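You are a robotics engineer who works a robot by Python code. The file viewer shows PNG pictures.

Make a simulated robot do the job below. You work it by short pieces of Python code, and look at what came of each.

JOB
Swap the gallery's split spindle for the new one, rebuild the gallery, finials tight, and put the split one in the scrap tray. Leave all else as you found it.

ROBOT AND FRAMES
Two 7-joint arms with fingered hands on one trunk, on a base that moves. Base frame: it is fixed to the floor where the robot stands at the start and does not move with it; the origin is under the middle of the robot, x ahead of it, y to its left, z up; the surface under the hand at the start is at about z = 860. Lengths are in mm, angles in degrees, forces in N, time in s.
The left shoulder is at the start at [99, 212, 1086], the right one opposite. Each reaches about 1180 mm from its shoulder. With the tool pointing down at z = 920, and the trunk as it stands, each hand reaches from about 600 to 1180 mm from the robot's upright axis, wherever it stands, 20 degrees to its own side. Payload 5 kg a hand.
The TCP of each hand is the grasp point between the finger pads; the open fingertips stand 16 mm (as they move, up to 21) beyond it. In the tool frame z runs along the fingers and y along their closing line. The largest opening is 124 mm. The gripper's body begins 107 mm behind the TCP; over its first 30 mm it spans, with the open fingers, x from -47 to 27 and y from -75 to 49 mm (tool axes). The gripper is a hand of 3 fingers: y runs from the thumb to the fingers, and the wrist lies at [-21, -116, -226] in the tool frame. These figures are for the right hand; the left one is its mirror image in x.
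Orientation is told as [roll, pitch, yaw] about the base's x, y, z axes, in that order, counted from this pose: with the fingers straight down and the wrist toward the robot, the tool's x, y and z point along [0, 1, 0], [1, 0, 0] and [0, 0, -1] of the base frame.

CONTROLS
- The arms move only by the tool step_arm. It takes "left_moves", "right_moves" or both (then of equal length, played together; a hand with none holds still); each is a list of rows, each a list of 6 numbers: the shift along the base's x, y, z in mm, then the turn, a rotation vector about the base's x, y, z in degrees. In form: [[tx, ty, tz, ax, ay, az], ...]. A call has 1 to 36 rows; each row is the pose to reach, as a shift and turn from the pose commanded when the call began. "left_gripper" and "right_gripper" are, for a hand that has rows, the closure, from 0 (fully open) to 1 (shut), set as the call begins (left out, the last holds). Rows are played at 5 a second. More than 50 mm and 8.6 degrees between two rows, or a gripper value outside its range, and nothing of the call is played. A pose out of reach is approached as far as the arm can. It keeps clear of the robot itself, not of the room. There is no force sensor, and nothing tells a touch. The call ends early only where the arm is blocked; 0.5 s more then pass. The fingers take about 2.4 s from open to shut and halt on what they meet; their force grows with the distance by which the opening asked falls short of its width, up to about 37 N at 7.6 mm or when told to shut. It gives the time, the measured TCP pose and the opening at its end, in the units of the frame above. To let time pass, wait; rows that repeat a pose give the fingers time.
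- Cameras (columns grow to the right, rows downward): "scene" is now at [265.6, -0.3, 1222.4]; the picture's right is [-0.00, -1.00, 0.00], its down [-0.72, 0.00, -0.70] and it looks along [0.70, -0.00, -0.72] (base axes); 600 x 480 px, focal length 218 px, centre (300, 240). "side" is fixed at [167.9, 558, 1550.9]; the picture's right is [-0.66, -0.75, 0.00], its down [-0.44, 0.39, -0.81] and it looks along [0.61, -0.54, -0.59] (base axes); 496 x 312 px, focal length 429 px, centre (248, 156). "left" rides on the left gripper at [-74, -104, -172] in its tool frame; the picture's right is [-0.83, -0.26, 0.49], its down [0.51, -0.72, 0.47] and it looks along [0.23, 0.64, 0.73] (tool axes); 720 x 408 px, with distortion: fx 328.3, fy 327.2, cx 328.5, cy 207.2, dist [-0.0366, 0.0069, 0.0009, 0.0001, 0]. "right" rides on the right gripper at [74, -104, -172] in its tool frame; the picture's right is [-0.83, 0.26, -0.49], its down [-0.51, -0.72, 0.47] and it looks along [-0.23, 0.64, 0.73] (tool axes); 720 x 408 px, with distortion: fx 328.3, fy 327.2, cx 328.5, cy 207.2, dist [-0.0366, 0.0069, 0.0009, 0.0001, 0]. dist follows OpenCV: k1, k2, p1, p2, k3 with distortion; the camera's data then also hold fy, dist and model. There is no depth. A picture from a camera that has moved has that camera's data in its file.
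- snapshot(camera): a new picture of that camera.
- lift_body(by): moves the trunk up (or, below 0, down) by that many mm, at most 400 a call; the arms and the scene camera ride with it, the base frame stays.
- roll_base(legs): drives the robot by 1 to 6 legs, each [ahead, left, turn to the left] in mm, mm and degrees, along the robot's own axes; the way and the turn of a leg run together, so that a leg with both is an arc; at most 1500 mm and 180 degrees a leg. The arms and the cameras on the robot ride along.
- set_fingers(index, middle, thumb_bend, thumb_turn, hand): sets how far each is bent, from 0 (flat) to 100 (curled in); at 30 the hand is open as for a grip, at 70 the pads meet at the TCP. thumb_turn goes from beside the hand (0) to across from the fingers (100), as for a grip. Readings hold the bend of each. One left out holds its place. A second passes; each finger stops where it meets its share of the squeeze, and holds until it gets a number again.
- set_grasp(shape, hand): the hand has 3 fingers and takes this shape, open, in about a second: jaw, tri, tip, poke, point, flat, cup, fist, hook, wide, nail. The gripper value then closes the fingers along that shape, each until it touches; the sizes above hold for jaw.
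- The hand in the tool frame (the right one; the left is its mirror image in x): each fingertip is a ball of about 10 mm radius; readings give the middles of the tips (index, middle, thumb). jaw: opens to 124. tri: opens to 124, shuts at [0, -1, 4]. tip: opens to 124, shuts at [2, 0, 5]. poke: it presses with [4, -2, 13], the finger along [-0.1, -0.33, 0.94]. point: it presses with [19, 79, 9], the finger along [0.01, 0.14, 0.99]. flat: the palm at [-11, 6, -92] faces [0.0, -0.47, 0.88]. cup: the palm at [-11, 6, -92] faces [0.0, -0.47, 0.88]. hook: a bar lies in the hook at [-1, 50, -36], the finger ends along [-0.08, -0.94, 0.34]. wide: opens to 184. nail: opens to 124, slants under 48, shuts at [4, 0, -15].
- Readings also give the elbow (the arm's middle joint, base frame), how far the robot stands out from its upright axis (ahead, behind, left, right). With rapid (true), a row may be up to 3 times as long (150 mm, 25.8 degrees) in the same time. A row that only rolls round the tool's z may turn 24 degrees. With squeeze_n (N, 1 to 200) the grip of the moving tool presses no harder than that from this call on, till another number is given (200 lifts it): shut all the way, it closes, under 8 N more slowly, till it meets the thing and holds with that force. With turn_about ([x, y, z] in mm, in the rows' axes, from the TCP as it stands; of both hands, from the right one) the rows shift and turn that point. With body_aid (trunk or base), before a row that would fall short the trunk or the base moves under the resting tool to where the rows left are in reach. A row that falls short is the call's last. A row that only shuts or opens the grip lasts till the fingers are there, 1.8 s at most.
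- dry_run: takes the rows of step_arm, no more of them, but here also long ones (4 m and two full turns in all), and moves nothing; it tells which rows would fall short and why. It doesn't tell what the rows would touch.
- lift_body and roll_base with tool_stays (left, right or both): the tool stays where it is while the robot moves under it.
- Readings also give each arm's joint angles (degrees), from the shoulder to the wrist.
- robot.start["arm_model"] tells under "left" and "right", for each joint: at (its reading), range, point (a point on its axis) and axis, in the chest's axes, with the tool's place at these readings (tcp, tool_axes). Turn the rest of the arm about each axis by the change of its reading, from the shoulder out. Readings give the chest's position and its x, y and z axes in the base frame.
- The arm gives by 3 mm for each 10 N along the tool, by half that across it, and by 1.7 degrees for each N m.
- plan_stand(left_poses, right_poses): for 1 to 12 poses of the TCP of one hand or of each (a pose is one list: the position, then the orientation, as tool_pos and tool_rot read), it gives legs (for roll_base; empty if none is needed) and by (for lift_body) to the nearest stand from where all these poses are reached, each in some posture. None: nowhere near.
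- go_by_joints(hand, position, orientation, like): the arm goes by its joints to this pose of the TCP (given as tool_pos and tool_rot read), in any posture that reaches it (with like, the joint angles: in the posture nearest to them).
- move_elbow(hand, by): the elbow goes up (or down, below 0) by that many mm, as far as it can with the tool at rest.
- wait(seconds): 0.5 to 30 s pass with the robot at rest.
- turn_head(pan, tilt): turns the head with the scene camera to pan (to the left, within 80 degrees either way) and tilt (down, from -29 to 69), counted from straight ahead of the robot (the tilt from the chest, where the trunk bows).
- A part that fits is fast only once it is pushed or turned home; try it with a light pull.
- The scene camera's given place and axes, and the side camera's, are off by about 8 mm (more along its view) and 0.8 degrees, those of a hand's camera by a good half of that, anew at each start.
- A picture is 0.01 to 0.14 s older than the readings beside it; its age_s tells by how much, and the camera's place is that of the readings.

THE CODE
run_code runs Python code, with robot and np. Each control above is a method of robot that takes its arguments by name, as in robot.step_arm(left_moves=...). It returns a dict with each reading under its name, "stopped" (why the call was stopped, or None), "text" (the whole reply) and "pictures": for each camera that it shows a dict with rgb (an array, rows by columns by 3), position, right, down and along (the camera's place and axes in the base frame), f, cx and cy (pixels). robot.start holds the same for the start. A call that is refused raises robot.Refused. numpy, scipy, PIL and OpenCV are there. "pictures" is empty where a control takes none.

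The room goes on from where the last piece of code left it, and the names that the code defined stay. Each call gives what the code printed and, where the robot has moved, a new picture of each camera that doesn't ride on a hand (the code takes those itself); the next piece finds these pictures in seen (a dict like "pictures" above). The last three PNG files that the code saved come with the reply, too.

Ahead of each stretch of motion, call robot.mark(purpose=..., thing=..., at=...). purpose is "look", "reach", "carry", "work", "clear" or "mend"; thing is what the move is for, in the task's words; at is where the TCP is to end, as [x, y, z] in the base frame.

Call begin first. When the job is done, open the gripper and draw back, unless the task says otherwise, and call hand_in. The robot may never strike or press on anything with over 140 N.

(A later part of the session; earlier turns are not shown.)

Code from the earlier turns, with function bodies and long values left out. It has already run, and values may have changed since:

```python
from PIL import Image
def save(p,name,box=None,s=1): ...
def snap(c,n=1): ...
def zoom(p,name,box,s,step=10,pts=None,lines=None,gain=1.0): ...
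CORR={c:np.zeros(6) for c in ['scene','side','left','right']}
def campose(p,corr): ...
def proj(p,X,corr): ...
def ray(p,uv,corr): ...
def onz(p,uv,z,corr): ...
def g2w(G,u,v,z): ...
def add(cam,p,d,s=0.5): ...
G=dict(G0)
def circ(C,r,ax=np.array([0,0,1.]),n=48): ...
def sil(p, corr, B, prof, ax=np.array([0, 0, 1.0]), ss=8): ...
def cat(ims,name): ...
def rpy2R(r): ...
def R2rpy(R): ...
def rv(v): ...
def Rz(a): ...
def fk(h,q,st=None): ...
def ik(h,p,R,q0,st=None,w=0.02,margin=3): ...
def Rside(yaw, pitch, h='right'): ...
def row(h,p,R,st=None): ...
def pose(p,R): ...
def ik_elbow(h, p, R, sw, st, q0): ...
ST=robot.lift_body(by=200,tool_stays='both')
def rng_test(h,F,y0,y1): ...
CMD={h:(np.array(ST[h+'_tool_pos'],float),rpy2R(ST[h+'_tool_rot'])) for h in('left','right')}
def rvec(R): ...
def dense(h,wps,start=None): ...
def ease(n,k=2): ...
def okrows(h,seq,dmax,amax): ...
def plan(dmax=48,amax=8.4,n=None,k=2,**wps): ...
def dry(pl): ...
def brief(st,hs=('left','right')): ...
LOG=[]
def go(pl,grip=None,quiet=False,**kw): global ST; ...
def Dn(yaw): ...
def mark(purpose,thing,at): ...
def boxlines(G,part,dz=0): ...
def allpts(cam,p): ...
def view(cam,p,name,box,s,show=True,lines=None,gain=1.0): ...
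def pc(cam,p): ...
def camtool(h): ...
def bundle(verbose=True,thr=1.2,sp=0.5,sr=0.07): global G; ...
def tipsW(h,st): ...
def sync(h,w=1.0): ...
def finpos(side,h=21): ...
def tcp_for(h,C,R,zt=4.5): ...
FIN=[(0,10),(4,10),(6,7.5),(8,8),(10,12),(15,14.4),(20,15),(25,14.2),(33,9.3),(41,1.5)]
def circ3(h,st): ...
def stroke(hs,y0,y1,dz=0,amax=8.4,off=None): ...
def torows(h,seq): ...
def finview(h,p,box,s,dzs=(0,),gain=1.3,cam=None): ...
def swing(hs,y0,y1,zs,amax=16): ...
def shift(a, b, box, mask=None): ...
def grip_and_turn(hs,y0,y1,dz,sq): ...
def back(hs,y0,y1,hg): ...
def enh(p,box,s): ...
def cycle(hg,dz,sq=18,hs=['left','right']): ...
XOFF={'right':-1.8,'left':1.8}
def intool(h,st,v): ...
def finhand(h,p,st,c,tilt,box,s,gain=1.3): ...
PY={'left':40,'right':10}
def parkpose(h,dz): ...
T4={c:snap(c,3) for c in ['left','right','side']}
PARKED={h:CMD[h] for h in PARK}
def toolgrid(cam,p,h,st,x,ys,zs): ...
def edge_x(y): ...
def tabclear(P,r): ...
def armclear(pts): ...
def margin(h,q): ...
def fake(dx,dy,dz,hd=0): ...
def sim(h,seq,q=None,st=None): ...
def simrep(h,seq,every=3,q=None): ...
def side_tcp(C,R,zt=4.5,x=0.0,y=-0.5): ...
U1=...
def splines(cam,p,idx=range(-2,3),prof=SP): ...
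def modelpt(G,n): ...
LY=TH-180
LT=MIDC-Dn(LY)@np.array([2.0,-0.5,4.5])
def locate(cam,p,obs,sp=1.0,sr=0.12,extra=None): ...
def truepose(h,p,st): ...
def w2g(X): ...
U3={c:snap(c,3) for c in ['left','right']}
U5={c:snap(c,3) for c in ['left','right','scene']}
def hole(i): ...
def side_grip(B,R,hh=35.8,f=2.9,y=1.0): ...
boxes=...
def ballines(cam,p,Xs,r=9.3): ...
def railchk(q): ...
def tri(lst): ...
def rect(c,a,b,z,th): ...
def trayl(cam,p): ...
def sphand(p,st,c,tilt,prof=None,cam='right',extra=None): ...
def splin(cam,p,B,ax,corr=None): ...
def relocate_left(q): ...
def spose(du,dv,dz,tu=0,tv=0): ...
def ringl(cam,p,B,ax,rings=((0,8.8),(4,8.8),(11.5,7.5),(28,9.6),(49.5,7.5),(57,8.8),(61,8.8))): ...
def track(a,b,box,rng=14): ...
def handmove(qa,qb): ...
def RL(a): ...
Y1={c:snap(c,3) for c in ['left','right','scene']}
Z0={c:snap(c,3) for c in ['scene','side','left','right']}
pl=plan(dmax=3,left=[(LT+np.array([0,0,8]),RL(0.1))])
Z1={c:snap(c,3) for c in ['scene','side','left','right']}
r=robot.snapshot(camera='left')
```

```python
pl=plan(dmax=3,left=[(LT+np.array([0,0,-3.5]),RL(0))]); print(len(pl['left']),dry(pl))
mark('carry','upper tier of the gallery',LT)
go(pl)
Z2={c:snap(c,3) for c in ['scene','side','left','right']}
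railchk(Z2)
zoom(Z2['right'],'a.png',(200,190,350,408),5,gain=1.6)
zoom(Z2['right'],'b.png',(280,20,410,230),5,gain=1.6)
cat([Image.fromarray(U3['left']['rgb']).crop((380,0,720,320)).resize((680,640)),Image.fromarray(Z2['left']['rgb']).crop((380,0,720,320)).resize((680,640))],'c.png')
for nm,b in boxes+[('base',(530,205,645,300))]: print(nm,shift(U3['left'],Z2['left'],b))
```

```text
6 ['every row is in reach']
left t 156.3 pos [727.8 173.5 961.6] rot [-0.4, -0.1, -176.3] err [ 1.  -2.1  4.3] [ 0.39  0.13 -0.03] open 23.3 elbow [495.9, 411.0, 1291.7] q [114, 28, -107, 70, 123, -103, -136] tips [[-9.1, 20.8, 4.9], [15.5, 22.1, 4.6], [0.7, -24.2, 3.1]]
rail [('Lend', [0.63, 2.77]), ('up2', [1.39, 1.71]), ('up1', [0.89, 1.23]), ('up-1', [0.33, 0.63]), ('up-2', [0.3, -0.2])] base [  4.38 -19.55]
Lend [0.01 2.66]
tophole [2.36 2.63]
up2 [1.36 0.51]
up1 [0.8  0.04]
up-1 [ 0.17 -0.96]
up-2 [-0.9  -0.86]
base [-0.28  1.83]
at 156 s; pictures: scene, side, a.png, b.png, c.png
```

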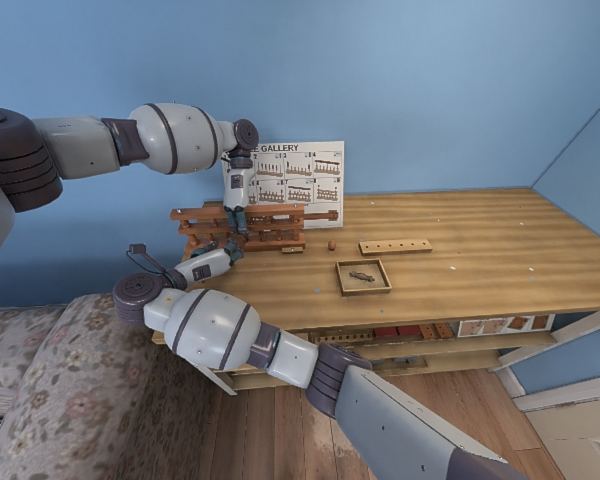

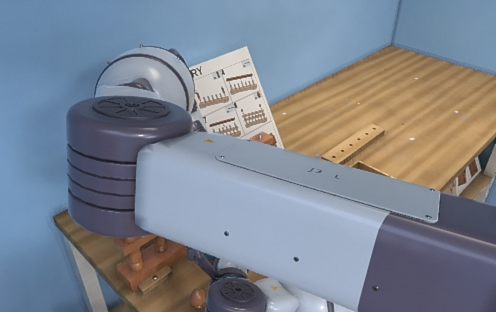

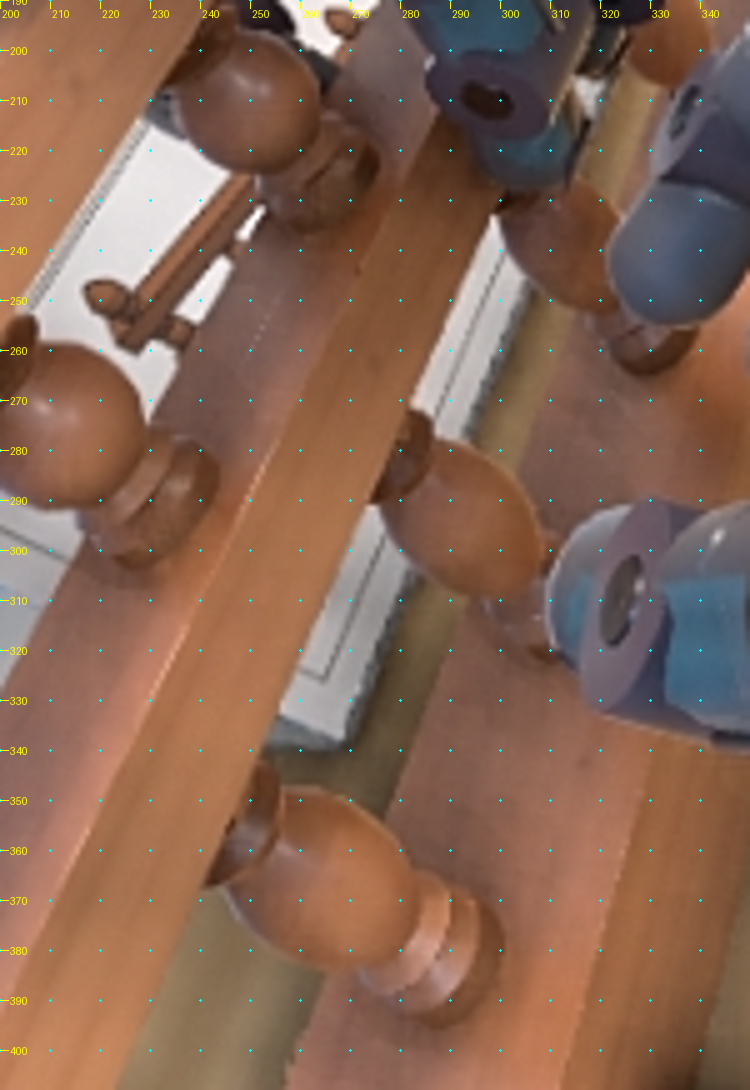

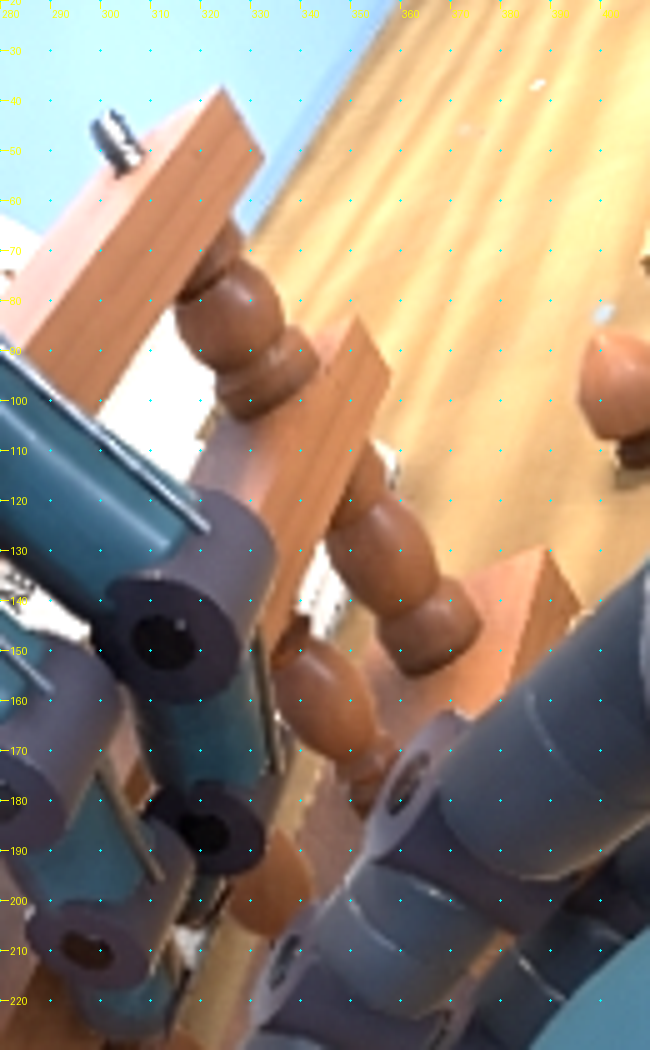

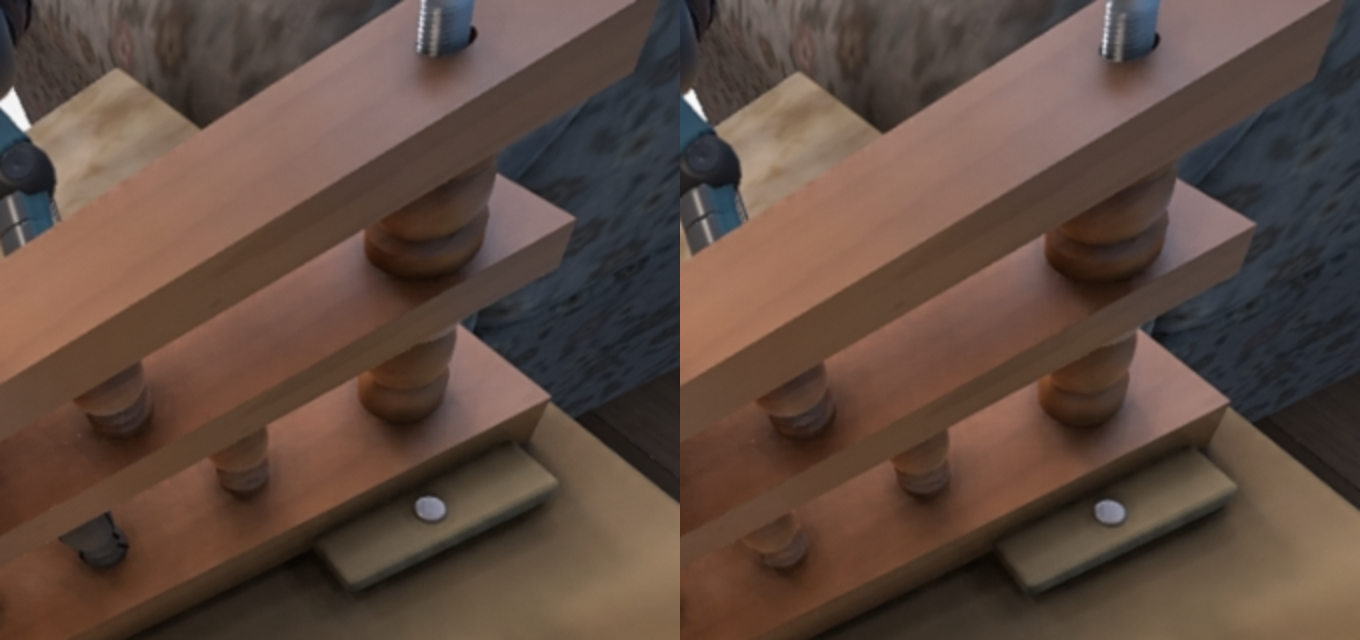

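```python
print(U3.keys(),U3['scene']['position'],Z2['scene']['position'])
for nm,b in [('topL',(166,203,200,222)),('midL',(174,222,205,236)),('topR',(275,203,306,216)),('midR',(275,216,304,230)),('base',(272,236,308,254)),('poster',(290,140,345,200))]:
    print(nm,shift(U3['scene'],Z2['scene'],b))
cat([zoom(U3['scene'],None,(160,190,240,260),8),zoom(Z2['scene'],None,(160,190,240,260),8)],'a.png')
cat([zoom(U3['scene'],None,(240,190,320,260),8),zoom(Z2['scene'],None,(240,190,320,260),8)],'b.png')
cat([zoom(U3['side'],None,(105,220,185,305),8),zoom(Z2['side'],None,(105,220,185,305),8)],'c.png')
print(shift(U3['side'],Z2['side'],(116,238,150,252)))
```

```text
Traceback (most recent call last):
  File "code82", line 1, in <module>
    print(U3.keys(),U3['scene']['position'],Z2['scene']['position'])
                    ~~^^^^^^^^^
KeyError: 'scene'
at 156 s; pictures: none, as the robot has not moved
```

```python
for nm,b in [('topL',(166,203,200,222)),('midL',(174,222,205,236)),('topR',(275,203,306,216)),('midR',(275,216,304,230)),('base',(272,236,308,254)),('poster',(290,140,345,200))]:
    print(nm,shift(U1['scene'],Z2['scene'],b))
cat([zoom(U1['scene'],None,(160,190,240,260),8),zoom(Z2['scene'],None,(160,190,240,260),8)],'a.png')
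cat([zoom(U1['scene'],None,(240,190,320,260),8),zoom(Z2['scene'],None,(240,190,320,260),8)],'b.png')
cat([zoom(U3['right'],None,(230,10,410,290),4,gain=1.4),zoom(Z2['right'],None,(230,10,410,290),4,gain=1.4)],'c.png')
for nm,b in [('rod',(294,38,312,58)),('topR',(312,32,338,62)),('midR',(342,78,364,104)),('baseR',(372,125,400,150)),('rack',(408,10,450,85)),('fin',(392,82,420,116))]:
    print(nm,shift(U3['right'],Z2['right'],b))
```

```text
topL [-0.05 -0.24]
midL [-0.11 -0.27]
topR [-0.22 -0.29]
midR [-0.13 -0.3 ]
base [-0.09 -0.18]
poster [-0.02 -0.14]
rod [-1.64  0.42]
topR [4.61 0.68]
midR [3.9  0.48]
baseR [ 3.42 -0.29]
rack [3.45 0.26]
fin [3.48 0.26]
at 156 s; pictures: a.png, b.png, c.png
```

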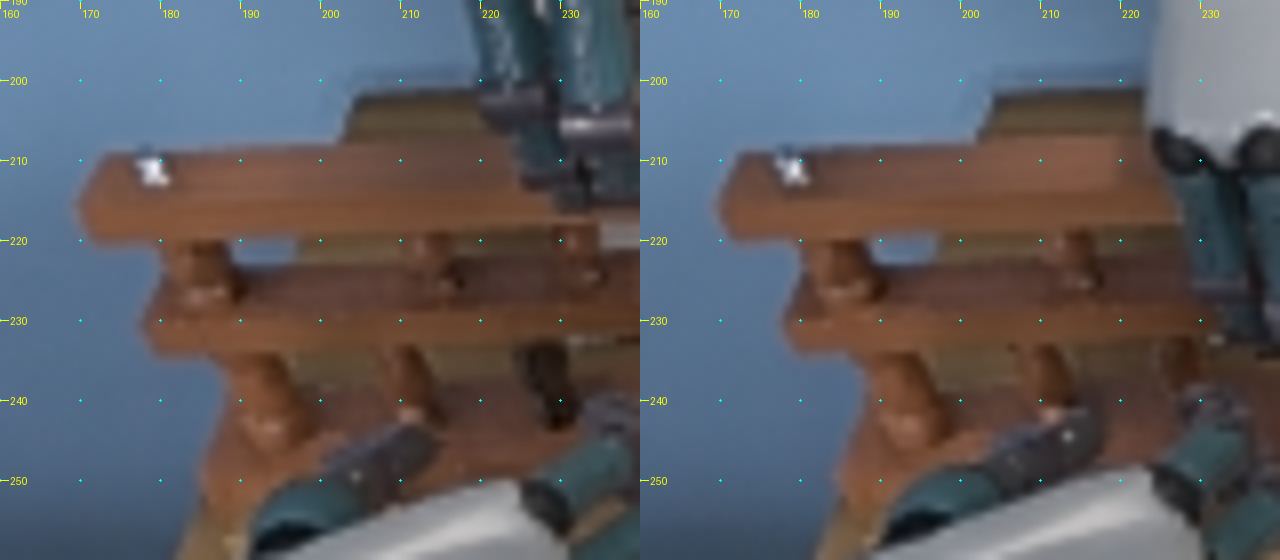

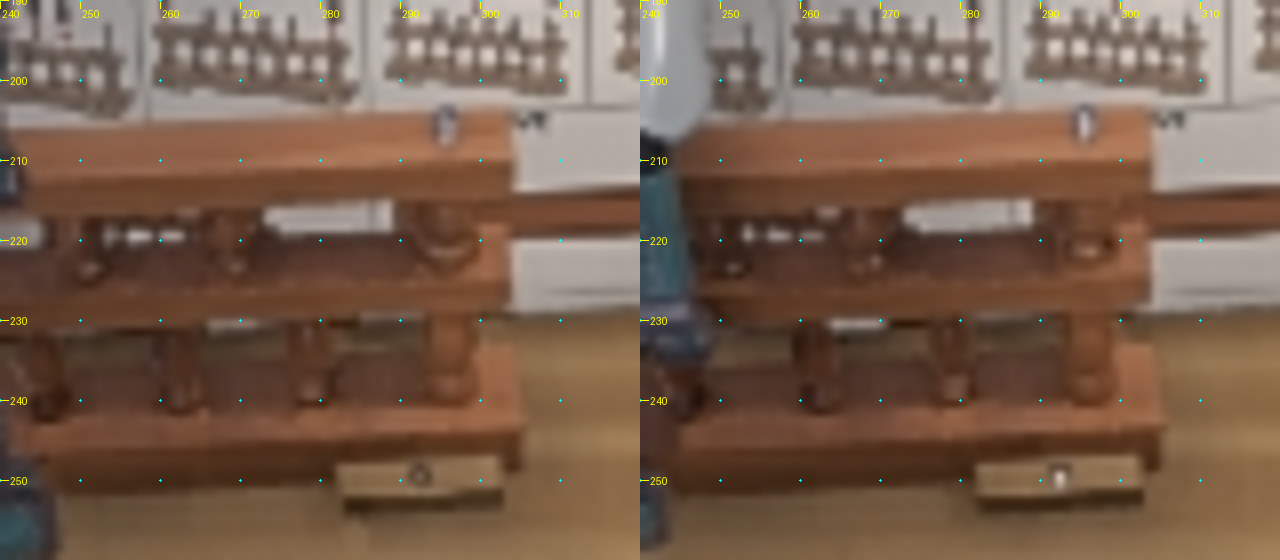

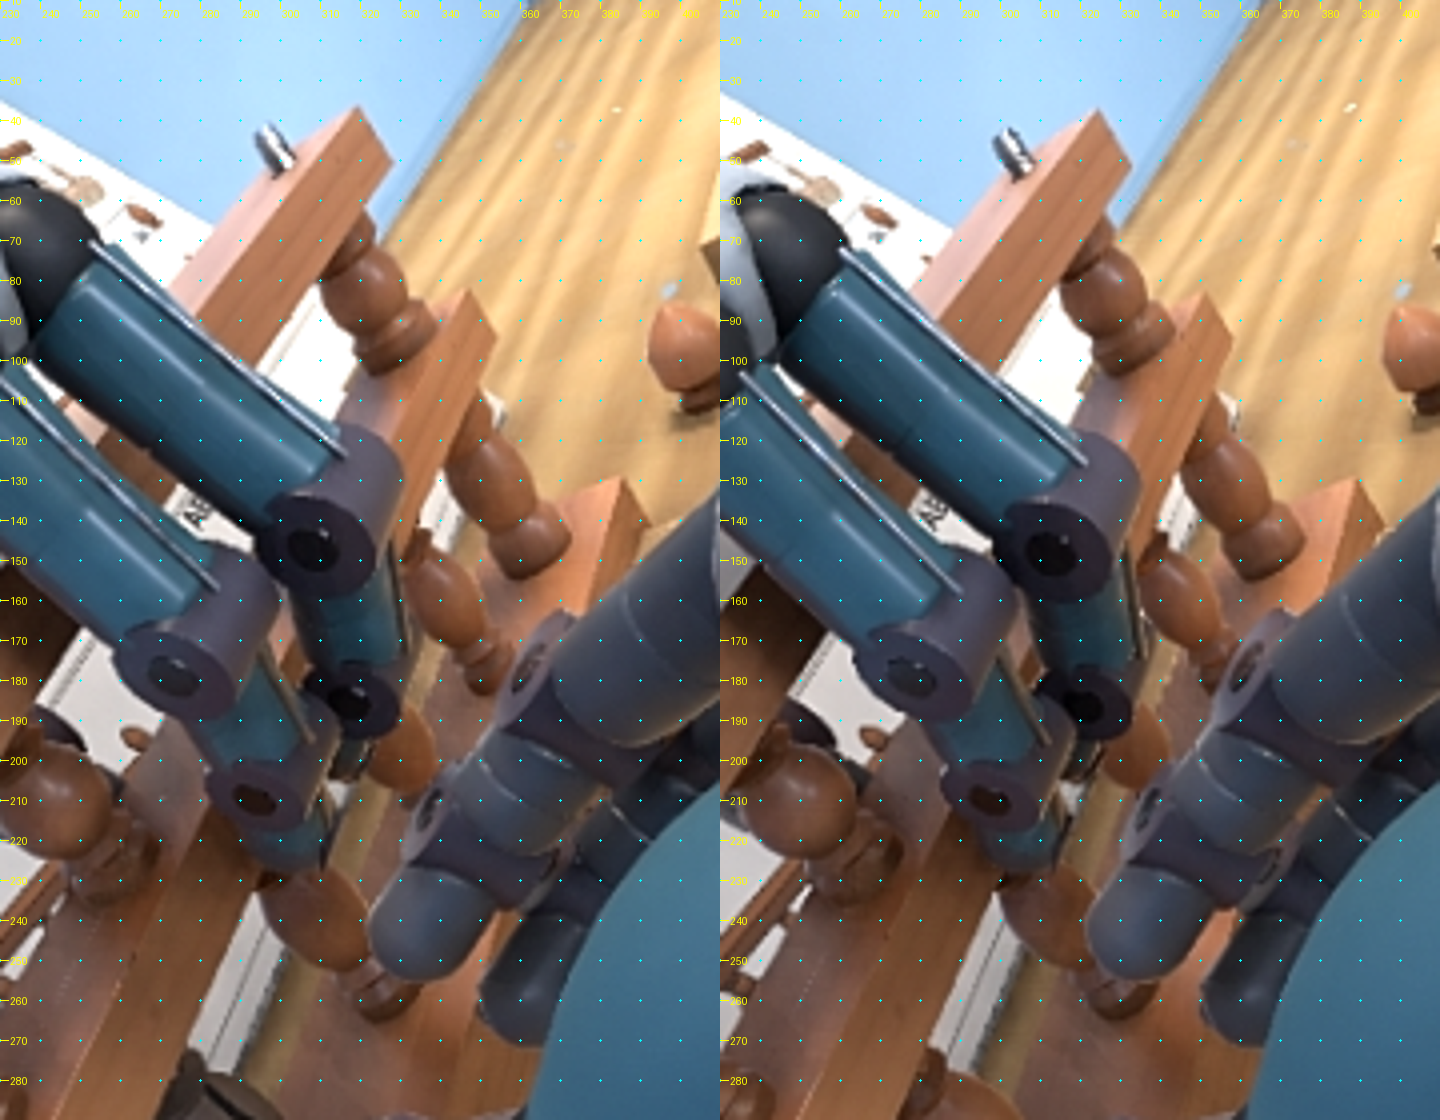

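```python
import linecache
ks=[k for k in linecache.cache if k.startswith('code')]
ks.sort(key=lambda k:int(k[4:]))
print(ks[0],ks[-1],len(ks))
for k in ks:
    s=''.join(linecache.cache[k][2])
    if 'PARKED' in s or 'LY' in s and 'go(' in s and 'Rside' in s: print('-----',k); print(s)
```

```text
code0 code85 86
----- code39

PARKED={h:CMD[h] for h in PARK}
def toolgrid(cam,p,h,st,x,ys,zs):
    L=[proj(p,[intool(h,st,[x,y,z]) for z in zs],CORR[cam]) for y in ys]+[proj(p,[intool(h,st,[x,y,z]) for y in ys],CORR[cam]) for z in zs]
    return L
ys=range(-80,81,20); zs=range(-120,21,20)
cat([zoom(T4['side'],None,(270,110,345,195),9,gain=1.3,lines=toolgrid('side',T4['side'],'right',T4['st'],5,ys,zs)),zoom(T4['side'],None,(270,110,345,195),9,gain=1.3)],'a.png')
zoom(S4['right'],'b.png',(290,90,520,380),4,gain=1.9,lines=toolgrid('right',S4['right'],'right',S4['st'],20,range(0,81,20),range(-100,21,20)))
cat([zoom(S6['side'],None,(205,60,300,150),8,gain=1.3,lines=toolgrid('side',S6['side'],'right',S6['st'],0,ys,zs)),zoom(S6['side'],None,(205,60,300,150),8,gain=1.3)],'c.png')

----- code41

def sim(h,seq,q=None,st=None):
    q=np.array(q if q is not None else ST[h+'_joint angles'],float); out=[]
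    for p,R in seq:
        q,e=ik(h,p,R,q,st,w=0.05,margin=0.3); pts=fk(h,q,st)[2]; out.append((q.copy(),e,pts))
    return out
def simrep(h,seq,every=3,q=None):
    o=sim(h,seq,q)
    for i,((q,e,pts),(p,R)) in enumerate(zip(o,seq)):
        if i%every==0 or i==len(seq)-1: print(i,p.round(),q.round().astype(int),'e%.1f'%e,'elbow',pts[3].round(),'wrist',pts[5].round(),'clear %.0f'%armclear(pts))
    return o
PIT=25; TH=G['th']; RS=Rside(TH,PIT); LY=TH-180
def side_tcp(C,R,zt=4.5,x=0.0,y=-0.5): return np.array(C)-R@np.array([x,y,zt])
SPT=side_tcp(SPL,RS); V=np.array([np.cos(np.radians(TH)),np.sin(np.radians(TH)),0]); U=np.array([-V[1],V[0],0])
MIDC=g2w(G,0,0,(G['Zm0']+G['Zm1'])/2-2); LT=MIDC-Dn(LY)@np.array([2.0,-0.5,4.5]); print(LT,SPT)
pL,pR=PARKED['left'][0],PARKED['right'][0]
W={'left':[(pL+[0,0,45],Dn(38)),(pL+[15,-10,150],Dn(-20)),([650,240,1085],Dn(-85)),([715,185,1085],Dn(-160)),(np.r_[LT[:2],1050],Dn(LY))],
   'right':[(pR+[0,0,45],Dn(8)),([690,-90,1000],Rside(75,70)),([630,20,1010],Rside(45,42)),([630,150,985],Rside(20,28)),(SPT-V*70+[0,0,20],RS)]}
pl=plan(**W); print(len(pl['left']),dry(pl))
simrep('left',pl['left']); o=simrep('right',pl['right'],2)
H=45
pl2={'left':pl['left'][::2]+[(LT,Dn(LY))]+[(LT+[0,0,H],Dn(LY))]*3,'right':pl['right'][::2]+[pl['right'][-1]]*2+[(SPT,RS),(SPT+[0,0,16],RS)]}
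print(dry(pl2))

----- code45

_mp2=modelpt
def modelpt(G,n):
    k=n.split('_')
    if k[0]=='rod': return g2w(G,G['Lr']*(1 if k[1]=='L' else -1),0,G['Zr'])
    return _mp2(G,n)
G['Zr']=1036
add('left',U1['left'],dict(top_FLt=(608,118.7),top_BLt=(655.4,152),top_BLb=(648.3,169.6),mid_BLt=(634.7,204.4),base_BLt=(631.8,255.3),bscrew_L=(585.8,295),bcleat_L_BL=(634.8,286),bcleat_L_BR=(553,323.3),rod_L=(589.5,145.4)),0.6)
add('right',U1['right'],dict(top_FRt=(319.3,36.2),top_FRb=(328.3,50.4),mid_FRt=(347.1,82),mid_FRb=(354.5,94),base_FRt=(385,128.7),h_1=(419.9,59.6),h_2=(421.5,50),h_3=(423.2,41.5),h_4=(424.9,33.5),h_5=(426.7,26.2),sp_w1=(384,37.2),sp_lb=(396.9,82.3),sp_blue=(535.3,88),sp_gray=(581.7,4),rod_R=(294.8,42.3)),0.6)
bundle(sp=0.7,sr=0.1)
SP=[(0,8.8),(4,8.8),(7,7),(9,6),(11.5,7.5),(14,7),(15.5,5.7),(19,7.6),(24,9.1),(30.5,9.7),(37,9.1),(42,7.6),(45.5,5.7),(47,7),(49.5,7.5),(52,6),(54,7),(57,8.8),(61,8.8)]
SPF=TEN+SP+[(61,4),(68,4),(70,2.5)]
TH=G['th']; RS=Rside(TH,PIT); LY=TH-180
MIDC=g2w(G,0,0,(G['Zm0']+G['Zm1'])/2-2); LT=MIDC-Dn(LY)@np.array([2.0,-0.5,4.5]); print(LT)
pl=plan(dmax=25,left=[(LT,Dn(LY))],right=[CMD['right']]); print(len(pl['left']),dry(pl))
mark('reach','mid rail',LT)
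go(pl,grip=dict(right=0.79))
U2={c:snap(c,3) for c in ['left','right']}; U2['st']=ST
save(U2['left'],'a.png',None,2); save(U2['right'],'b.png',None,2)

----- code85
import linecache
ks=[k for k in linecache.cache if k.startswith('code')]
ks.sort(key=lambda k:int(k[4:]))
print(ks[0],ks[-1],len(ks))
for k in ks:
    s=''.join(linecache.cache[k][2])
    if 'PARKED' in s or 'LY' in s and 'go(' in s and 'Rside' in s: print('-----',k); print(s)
at 156 s; pictures: none, as the robot has not moved
```

```python
FP={}
ims=[]
for h,xo in (('left',4),('right',-3)):
    B=intool(h,T4['st'],[xo,-0.5,0]); B[2]=G['z0']; FP[h]=B; print(h,B)
    ims.append(zoom(T4[h],None,(290,235,380,325),8,lines=[sil(T4[h],CORR[h],B,FIN)],gain=1.6))
cat(ims,'a.png')
Z2b=snap('side',4)
cat([zoom(T4['side'],None,(175,270,225,312),10,lines=[sil(T4['side'],CORR['side'],FP['left'],FIN)]),zoom(Z2b,None,(175,270,225,312),10,lines=[sil(Z2b,CORR['side'],FP['left'],FIN)])],'b.png')
cat([zoom(Z2['right'],None,(385,75,430,120),12,lines=[sil(Z2['right'],CORR['right'],FP['right'],FIN)]),zoom(Z2['scene'],None,(318,230,348,260),18,lines=[sil(Z2['scene'],CORR['scene'],FP['right'],FIN)])],'c.png')
```

```text
left [589.33627182 296.23245576 859.88553161]
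right [ 715.32323339 -118.5412924   859.88553161]
at 156 s; pictures: a.png, b.png, c.png
```

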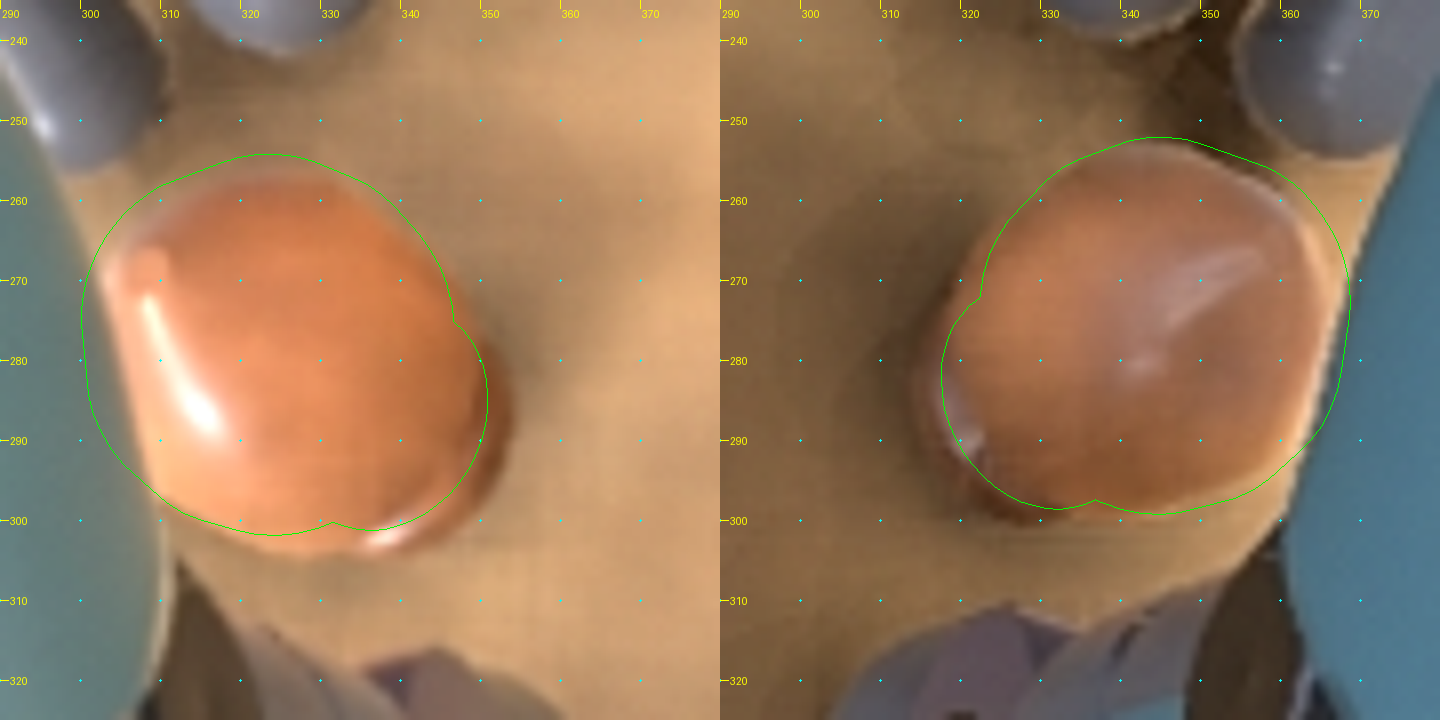

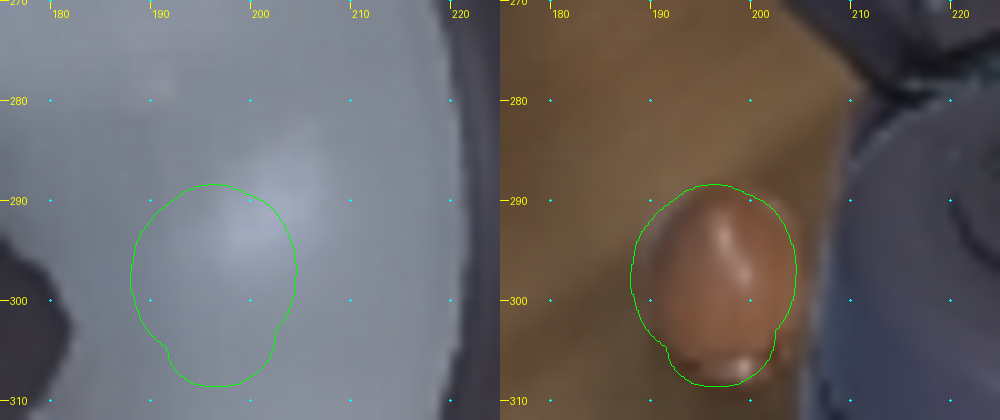

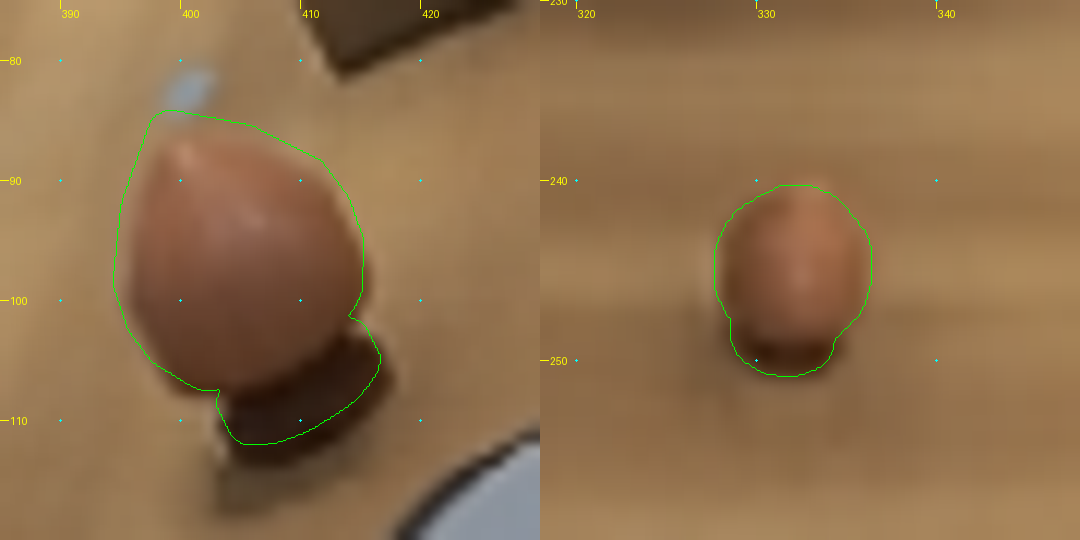

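```python
def jac(h,p,st,v):
    u0=proj(p,[intool(h,st,v)],CORR[h])[0]
    return np.array([proj(p,[intool(h,st,np.array(v)+e)],CORR[h])[0]-u0 for e in np.eye(3)]).T
for h,xo,d in (('left',4,(3,2.7)),('right',-3,(-3,1.3))):
    J=jac(h,T4[h],T4['st'],[xo,-0.5,4]); dd=np.linalg.solve(J[:,:2],d); print(h,J.round(2),dd, 'tool',xo+dd[0],-0.5+dd[1])
    B=intool(h,T4['st'],[xo+dd[0],-0.5+dd[1],0]); B[2]=G['z0']; FP[h]=B; print(B)
def pick(h,dz=0,hg=19): return FP[h]+[0,0,hg+4.5+dz]-Dn(PY[h])@np.array([XOFF[h],-0.5,0]),Dn(PY[h])
print(pick('left'),pick('right'),PARKED)
pL,pR=pick('left')[0],pick('right')[0]
LUP=np.r_[LT[:2]+[0.5,-1],1050]
plA=plan(dmax=30,left=[(LUP,Dn(LY))]); print(len(plA['left']))
sv=dict(CMD); CMD['left']=(LUP,Dn(LY))
W={'left':[([715,185,1085],Dn(-160)),([650,240,1085],Dn(-85)),(pL+[15,-10,150],Dn(-20)),(pL+[0,0,45],Dn(40))],
   'right':[([655,205,985],Rside(9,21)),([648,125,1015],Rside(30,14)),([660,0,1020],Rside(55,25)),([700,-90,1000],Rside(80,62)),(pR+[0,0,45],Dn(10))]}
plB=plan(**W); CMD.update(sv); print(len(plB['left']),dry(plB))
oL=sim('left',plB['left']); oR=sim('right',plB['right'])
def segd(a,b,c,d):
    t=np.linspace(0,1,12)[:,None]; return np.min(np.linalg.norm((a+(b-a)*t)[:,None]-(c+(d-c)*t)[None],axis=2))
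for i,(a,b,(pl_,Rl),(pr_,Rr)) in enumerate(zip(oL,oR,plB['left'],plB['right'])):
    A=[a[2][3],a[2][5],pl_]; B=[b[2][3],b[2][5],pr_]
    print(i,pl_.round(),pr_.round(),'e %.1f %.1f'%(a[1],b[1]),'clear',round(armclear(b[2])),'arm-arm',round(min(segd(A[m],A[m+1],B[n],B[n+1]) for m in(0,1) for n in(0,1))))
```

```text
left [[-1.27 -0.39  0.77]
 [ 0.7  -1.31  0.48]] [-1.4847632 -2.8558778] tool 2.5152367993854643 -3.355877798794191
[588.11331884 293.25505405 859.88553161]
right [[-1.25  0.36 -0.8 ]
 [-0.71 -1.29  0.48]] [ 1.82188467 -2.00474137] tool -1.1781153292450994 -2.504741374661829
[ 713.03511198 -117.09120967  859.88553161]
(array([589.65335876, 292.19756786, 883.38553161]), array([[-0.64278761,  0.76604444,  0.        ],
       [ 0.76604444,  0.64278761,  0.        ],
       [ 0.        ,  0.        , -1.        ]])) (array([ 713.21494914, -115.23173163,  883.38553161]), array([[-0.17364818,  0.98480775,  0.        ],
       [ 0.98480775,  0.17364818,  0.        ],
       [ 0.        ,  0.        , -1.        ]])) {'left': (array([592.002847  , 293.39096181, 882.07430045]), array([[-0.64278761,  0.76604444,  0.        ],
       [ 0.76604444,  0.64278761,  0.        ],
       [ 0.        ,  0.        , -1.        ]])), 'right': (array([ 715.05481047, -115.43146037,  882.07430045]), array([[-0.17364818,  0.98480775,  0.        ],
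       [ 0.98480775,  0.17364818,  0.        ],
       [ 0.        ,  0.        , -1.        ]]))}
6
28 ['every row is in reach']
0 [ 725.  176. 1058.] [662. 223. 951.] e 0.0 0.0 clear 48 arm-arm 132
1 [ 721.  180. 1073.] [658. 215. 971.] e 0.0 0.0 clear 57 arm-arm 125
2 [ 715.  185. 1085.] [654. 200. 989.] e 0.0 0.0 clear 54 arm-arm 115
3 [ 708.  191. 1085.] [652. 183. 999.] e 0.0 0.0 clear 53 arm-arm 103
4 [ 701.  197. 1085.] [ 650.  164. 1007.] e 0.0 0.0 clear 55 arm-arm 99
5 [ 693.  203. 1085.] [ 648.  144. 1012.] e 0.0 0.0 clear 61 arm-arm 104
6 [ 686.  209. 1085.] [ 648.  122. 1015.] e 0.0 0.0 clear 69 arm-arm 118
7 [ 678.  216. 1085.] [ 649.   98. 1017.] e 0.0 0.0 clear 76 arm-arm 139
8 [ 671.  222. 1085.] [ 651.   72. 1018.] e 0.0 0.0 clear 89 arm-arm 166
9 [ 663.  228. 1085.] [ 654.   45. 1019.] e 0.0 0.0 clear 107 arm-arm 195
10 [ 656.  234. 1085.] [ 657.   20. 1020.] e 0.0 0.0 clear 122 arm-arm 224
11 [ 650.  240. 1085.] [6.60e+02 1.00e+00 1.02e+03] e 0.0 0.0 clear 135 arm-arm 248
12 [ 643.  246. 1084.] [ 663.  -14. 1020.] e 0.0 0.0 clear 150 arm-arm 269
13 [ 636.  253. 1080.] [ 668.  -28. 1019.] e 0.0 0.0 clear 165 arm-arm 289
14 [ 630.  259. 1074.] [ 673.  -41. 1017.] e 0.0 0.0 clear 179 arm-arm 308
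15 [ 623.  265. 1067.] [ 679.  -52. 1015.] e 0.0 0.0 clear 192 arm-arm 326
16 [ 617.  271. 1059.] [ 684.  -63. 1012.] e 0.0 0.0 clear 205 arm-arm 344
17 [ 612.  276. 1050.] [ 690.  -72. 1009.] e 0.0 0.0 clear 216 arm-arm 359
18 [ 607.  280. 1041.] [ 695.  -80. 1006.] e 0.0 0.0 clear 226 arm-arm 372
19 [ 604.  283. 1031.] [ 698.  -87. 1002.] e 0.0 0.0 clear 235 arm-arm 383
20 [ 601.  285. 1021.] [701. -93. 998.] e 0.0 0.0 clear 241 arm-arm 391
21 [ 598.  287. 1009.] [704. -98. 991.] e 0.0 0.0 clear 243 arm-arm 400
22 [596. 289. 995.] [ 707. -103.  981.] e 0.0 0.0 clear 242 arm-arm 407
23 [593. 290. 980.] [ 709. -107.  970.] e 0.0 0.0 clear 239 arm-arm 414
24 [592. 291. 964.] [ 711. -111.  957.] e 0.0 0.0 clear 235 arm-arm 420
25 [590. 292. 946.] [ 712. -114.  943.] e 0.0 0.0 clear 228 arm-arm 423
26 [590. 292. 934.] [ 713. -115.  933.] e 0.0 0.0 clear 223 arm-arm 415
27 [590. 292. 928.] [ 713. -115.  928.] e 0.0 0.0 clear 221 arm-arm 407
at 156 s; pictures: scene, side
```

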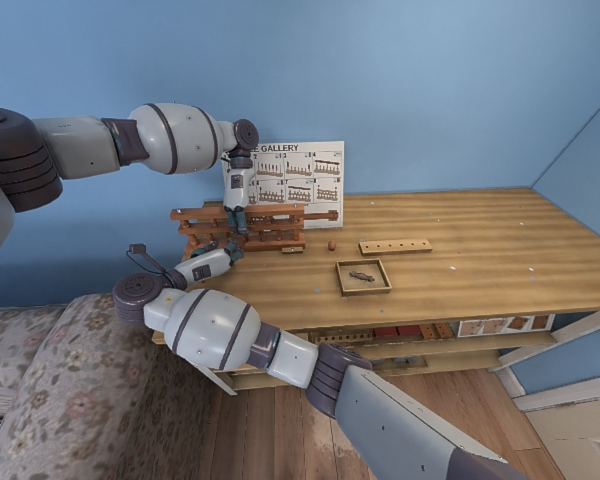

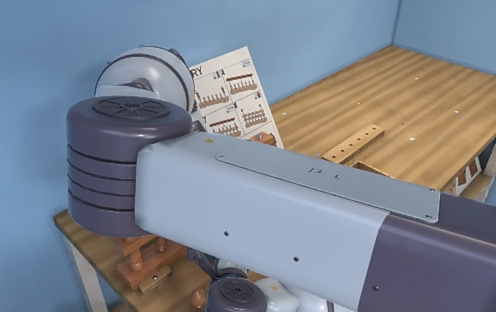

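```python
mark('clear','mid rail',LUP)
ok=go({'left':[CMD['left']]},grip=dict(left=0.55))
if ok:
    plA=plan(dmax=30,left=[(LUP,Dn(LY))]); ok=go(plA)
Z3={c:snap(c,3) for c in ['left','right','scene']}; Z3['st']=ST
save(Z3['left'],'a.png',None,2); save(Z3['right'],'b.png',None,2)
for nm,b in [('topL',(166,203,200,222)),('midL',(174,222,205,236)),('topR',(275,203,306,216)),('midR',(275,216,304,230)),('base',(272,236,308,254)),('poster',(290,140,345,200))]:
    print(nm,shift(U1['scene'],Z3['scene'],b))
```

```text
left t 157.8 pos [728.5 175.2 956.9] rot [0.2, 0.2, -176.5] err [ 1.7 -0.4 -0.4] [-0.19 -0.21 -0.23] open 54.6 elbow [496.2, 411.8, 1292.4] q [114, 29, -107, 70, 122, -102, -137] tips [[-8.2, 37.7, 4.8], [15.8, 37.6, 5.0], [-0.4, -37.8, 3.3]]
left t 159.5 pos [ 727.9  175.  1049.5] rot [0.2, 0.2, -176.5] err [ 0.6  0.4 -0.5] [-0.19 -0.21 -0.23] open 54.7 elbow [486.5, 416.6, 1334.2] q [119, 30, -104, 72, 125, -108, -134] tips [[-8.2, 37.7, 4.8], [15.8, 37.6, 5.0], [-0.4, -37.8, 3.3]]
topL [0.46 0.33]
midL [0.54 0.19]
topR [0.11 0.33]
midR [0.07 0.11]
base [0.12 0.19]
poster [-0.02  0.48]
at 159 s; pictures: scene, side, a.png, b.png
```

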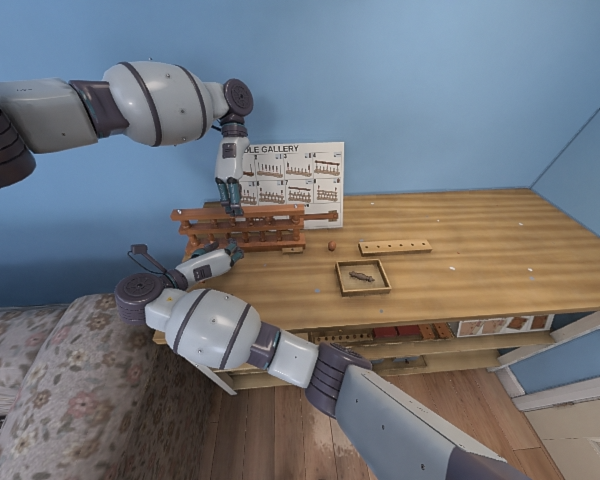

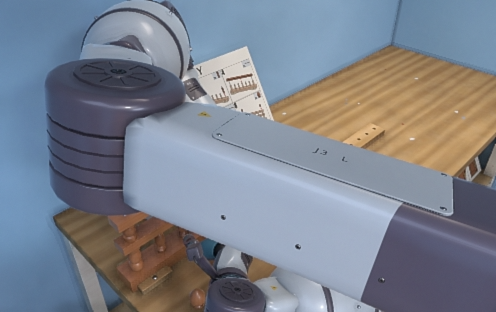

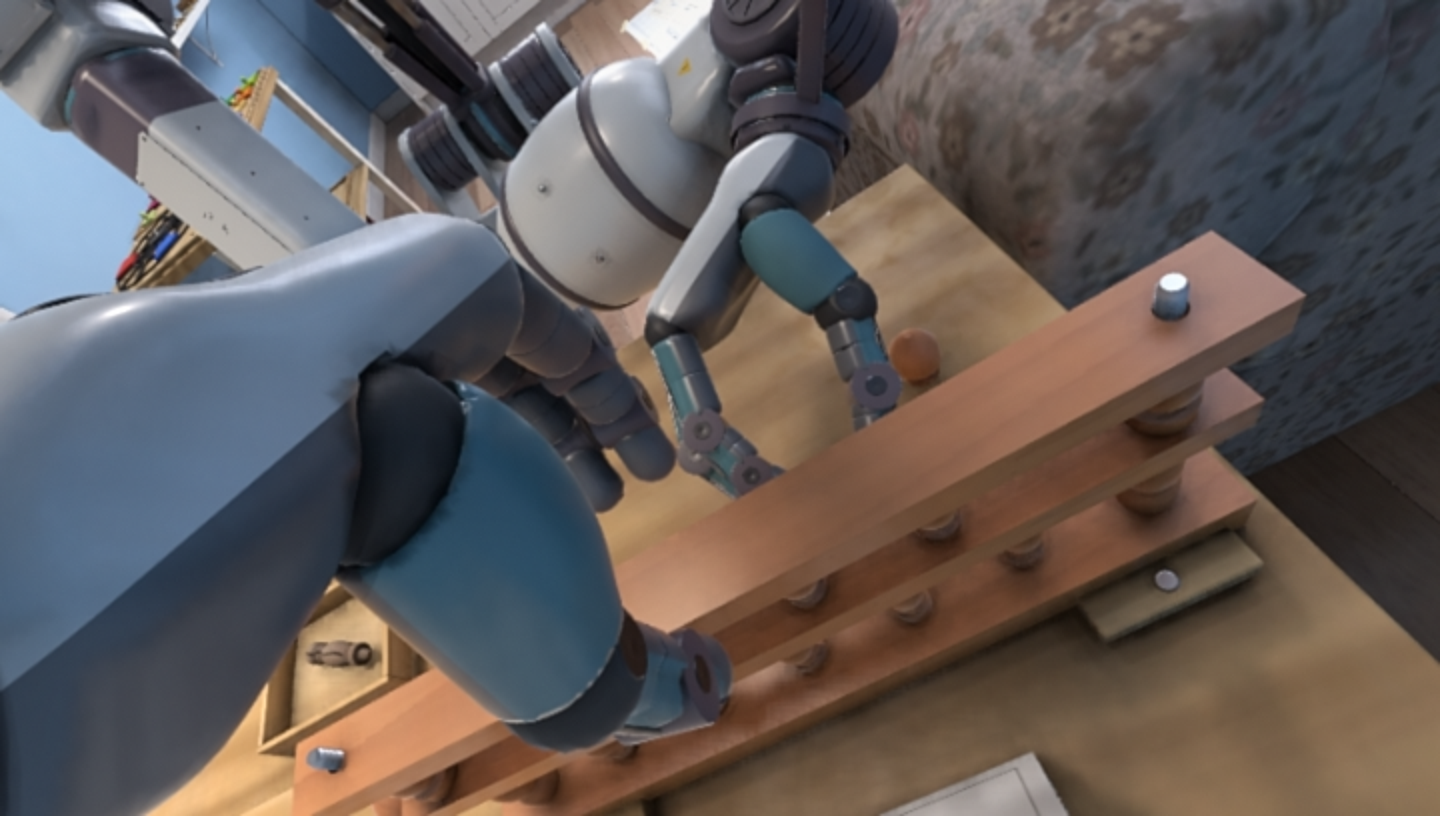

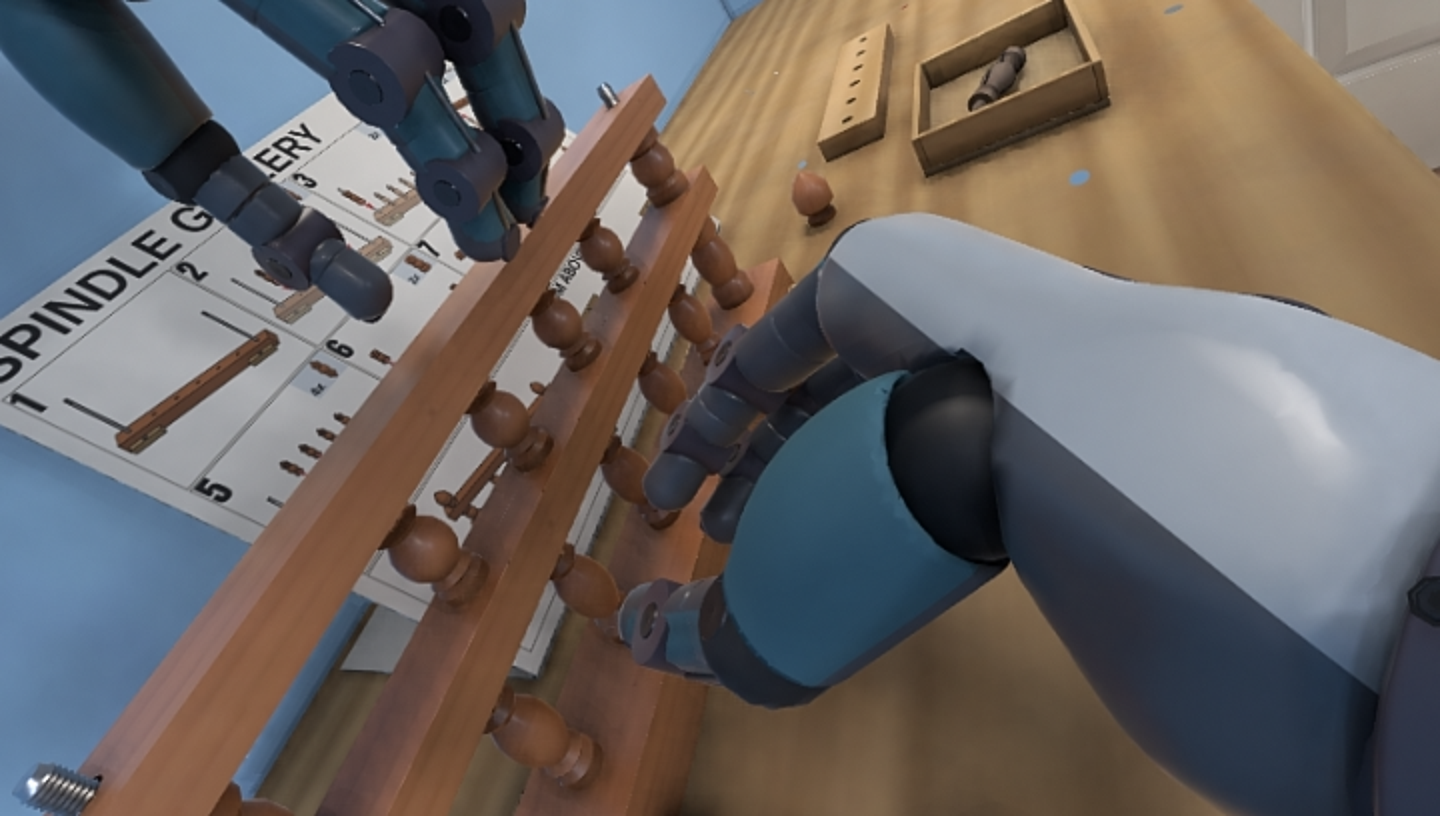

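```python
W['left']=W['left'][:-1]+[(pL+[0,0,50],Dn(40)),pick('left')]
W['right']=W['right'][:-1]+[(pR+[0,0,50],Dn(10)),pick('right')]
# left keeps ahead of the right hand, as on the way in
plB=plan(**W); d=dry(plB); print(len(plB['left']),d)
oL=sim('left',plB['left']); oR=sim('right',plB['right'])
print([round(armclear(b[2])) for b in oR])
print([round(np.linalg.norm(a[0]-b[0])) for a,b in zip(plB['left'],plB['right'])])
print([(a[0].round().tolist()) for a in plB['left'][-7:]],[(a[0].round().tolist()) for a in plB['right'][-7:]])
if d==['every row is in reach']:
    mark('reach','finials',pL)
    go(plB,grip=dict(right=0.55))
    Z4={c:snap(c,3) for c in ['left','right','scene','side']}; Z4['st']=ST
    cat([zoom(Z4[h],None,(290,235,380,325),8,lines=[sil(Z4[h],CORR[h],FP[h],FIN)],gain=1.6) for h in('left','right')],'a.png')
    cat([zoom(T4[h],None,(290,235,380,325),8,lines=[sil(T4[h],CORR[h],FP[h],FIN)],gain=1.6) for h in('left','right')],'b.png')
    zoom(Z4['scene'],'c.png',(160,180,350,300),6,step=1000)
```

```text
29 ['every row is in reach']
[49, 58, 54, 54, 56, 62, 70, 79, 93, 112, 127, 141, 156, 171, 185, 198, 211, 222, 232, 240, 244, 246, 246, 243, 238, 230, 214, 195, 186]
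[132, 124, 114, 103, 99, 105, 120, 142, 171, 201, 229, 252, 273, 293, 312, 331, 348, 363, 376, 386, 395, 403, 411, 418, 423, 426, 426, 426, 426]
[[595.0, 289.0, 1002.0], [593.0, 290.0, 989.0], [591.0, 291.0, 974.0], [590.0, 292.0, 955.0], [590.0, 292.0, 932.0], [590.0, 292.0, 902.0], [590.0, 292.0, 883.0]] [[708.0, -106.0, 979.0], [711.0, -110.0, 969.0], [712.0, -113.0, 955.0], [713.0, -115.0, 940.0], [713.0, -115.0, 918.0], [713.0, -115.0, 895.0], [713.0, -115.0, 883.0]]
left t 165.9 pos [592.5 293.1 884.6] rot [0.0, 0.0, 39.7] err [2.8 0.9 1.2] [ 0.   0.  -0.3] open 54.8 elbow [335.2, 602.5, 1303.9] q [120, 58, -125, 128, 40, -82, 122] tips [[-8.2, 37.7, 4.8], [15.8, 37.6, 5.0], [-0.4, -37.8, 3.3]]
right t 165.9 pos [ 713.2 -115.8  883.8] rot [0.2, 0.1, 10.1] err [-0.  -0.6  0.4] [0.18 0.13 0.1 ] open 54.2 elbow [376.5, -537.0, 1132.8] q [86, 47, -79, 112, 38, -67, 60] tips [[8.6, 37.2, 4.8], [-15.6, 38.4, 4.7], [0.3, -38.9, 4.1]]
at 166 s; pictures: scene, side, a.png, b.png, c.png
```

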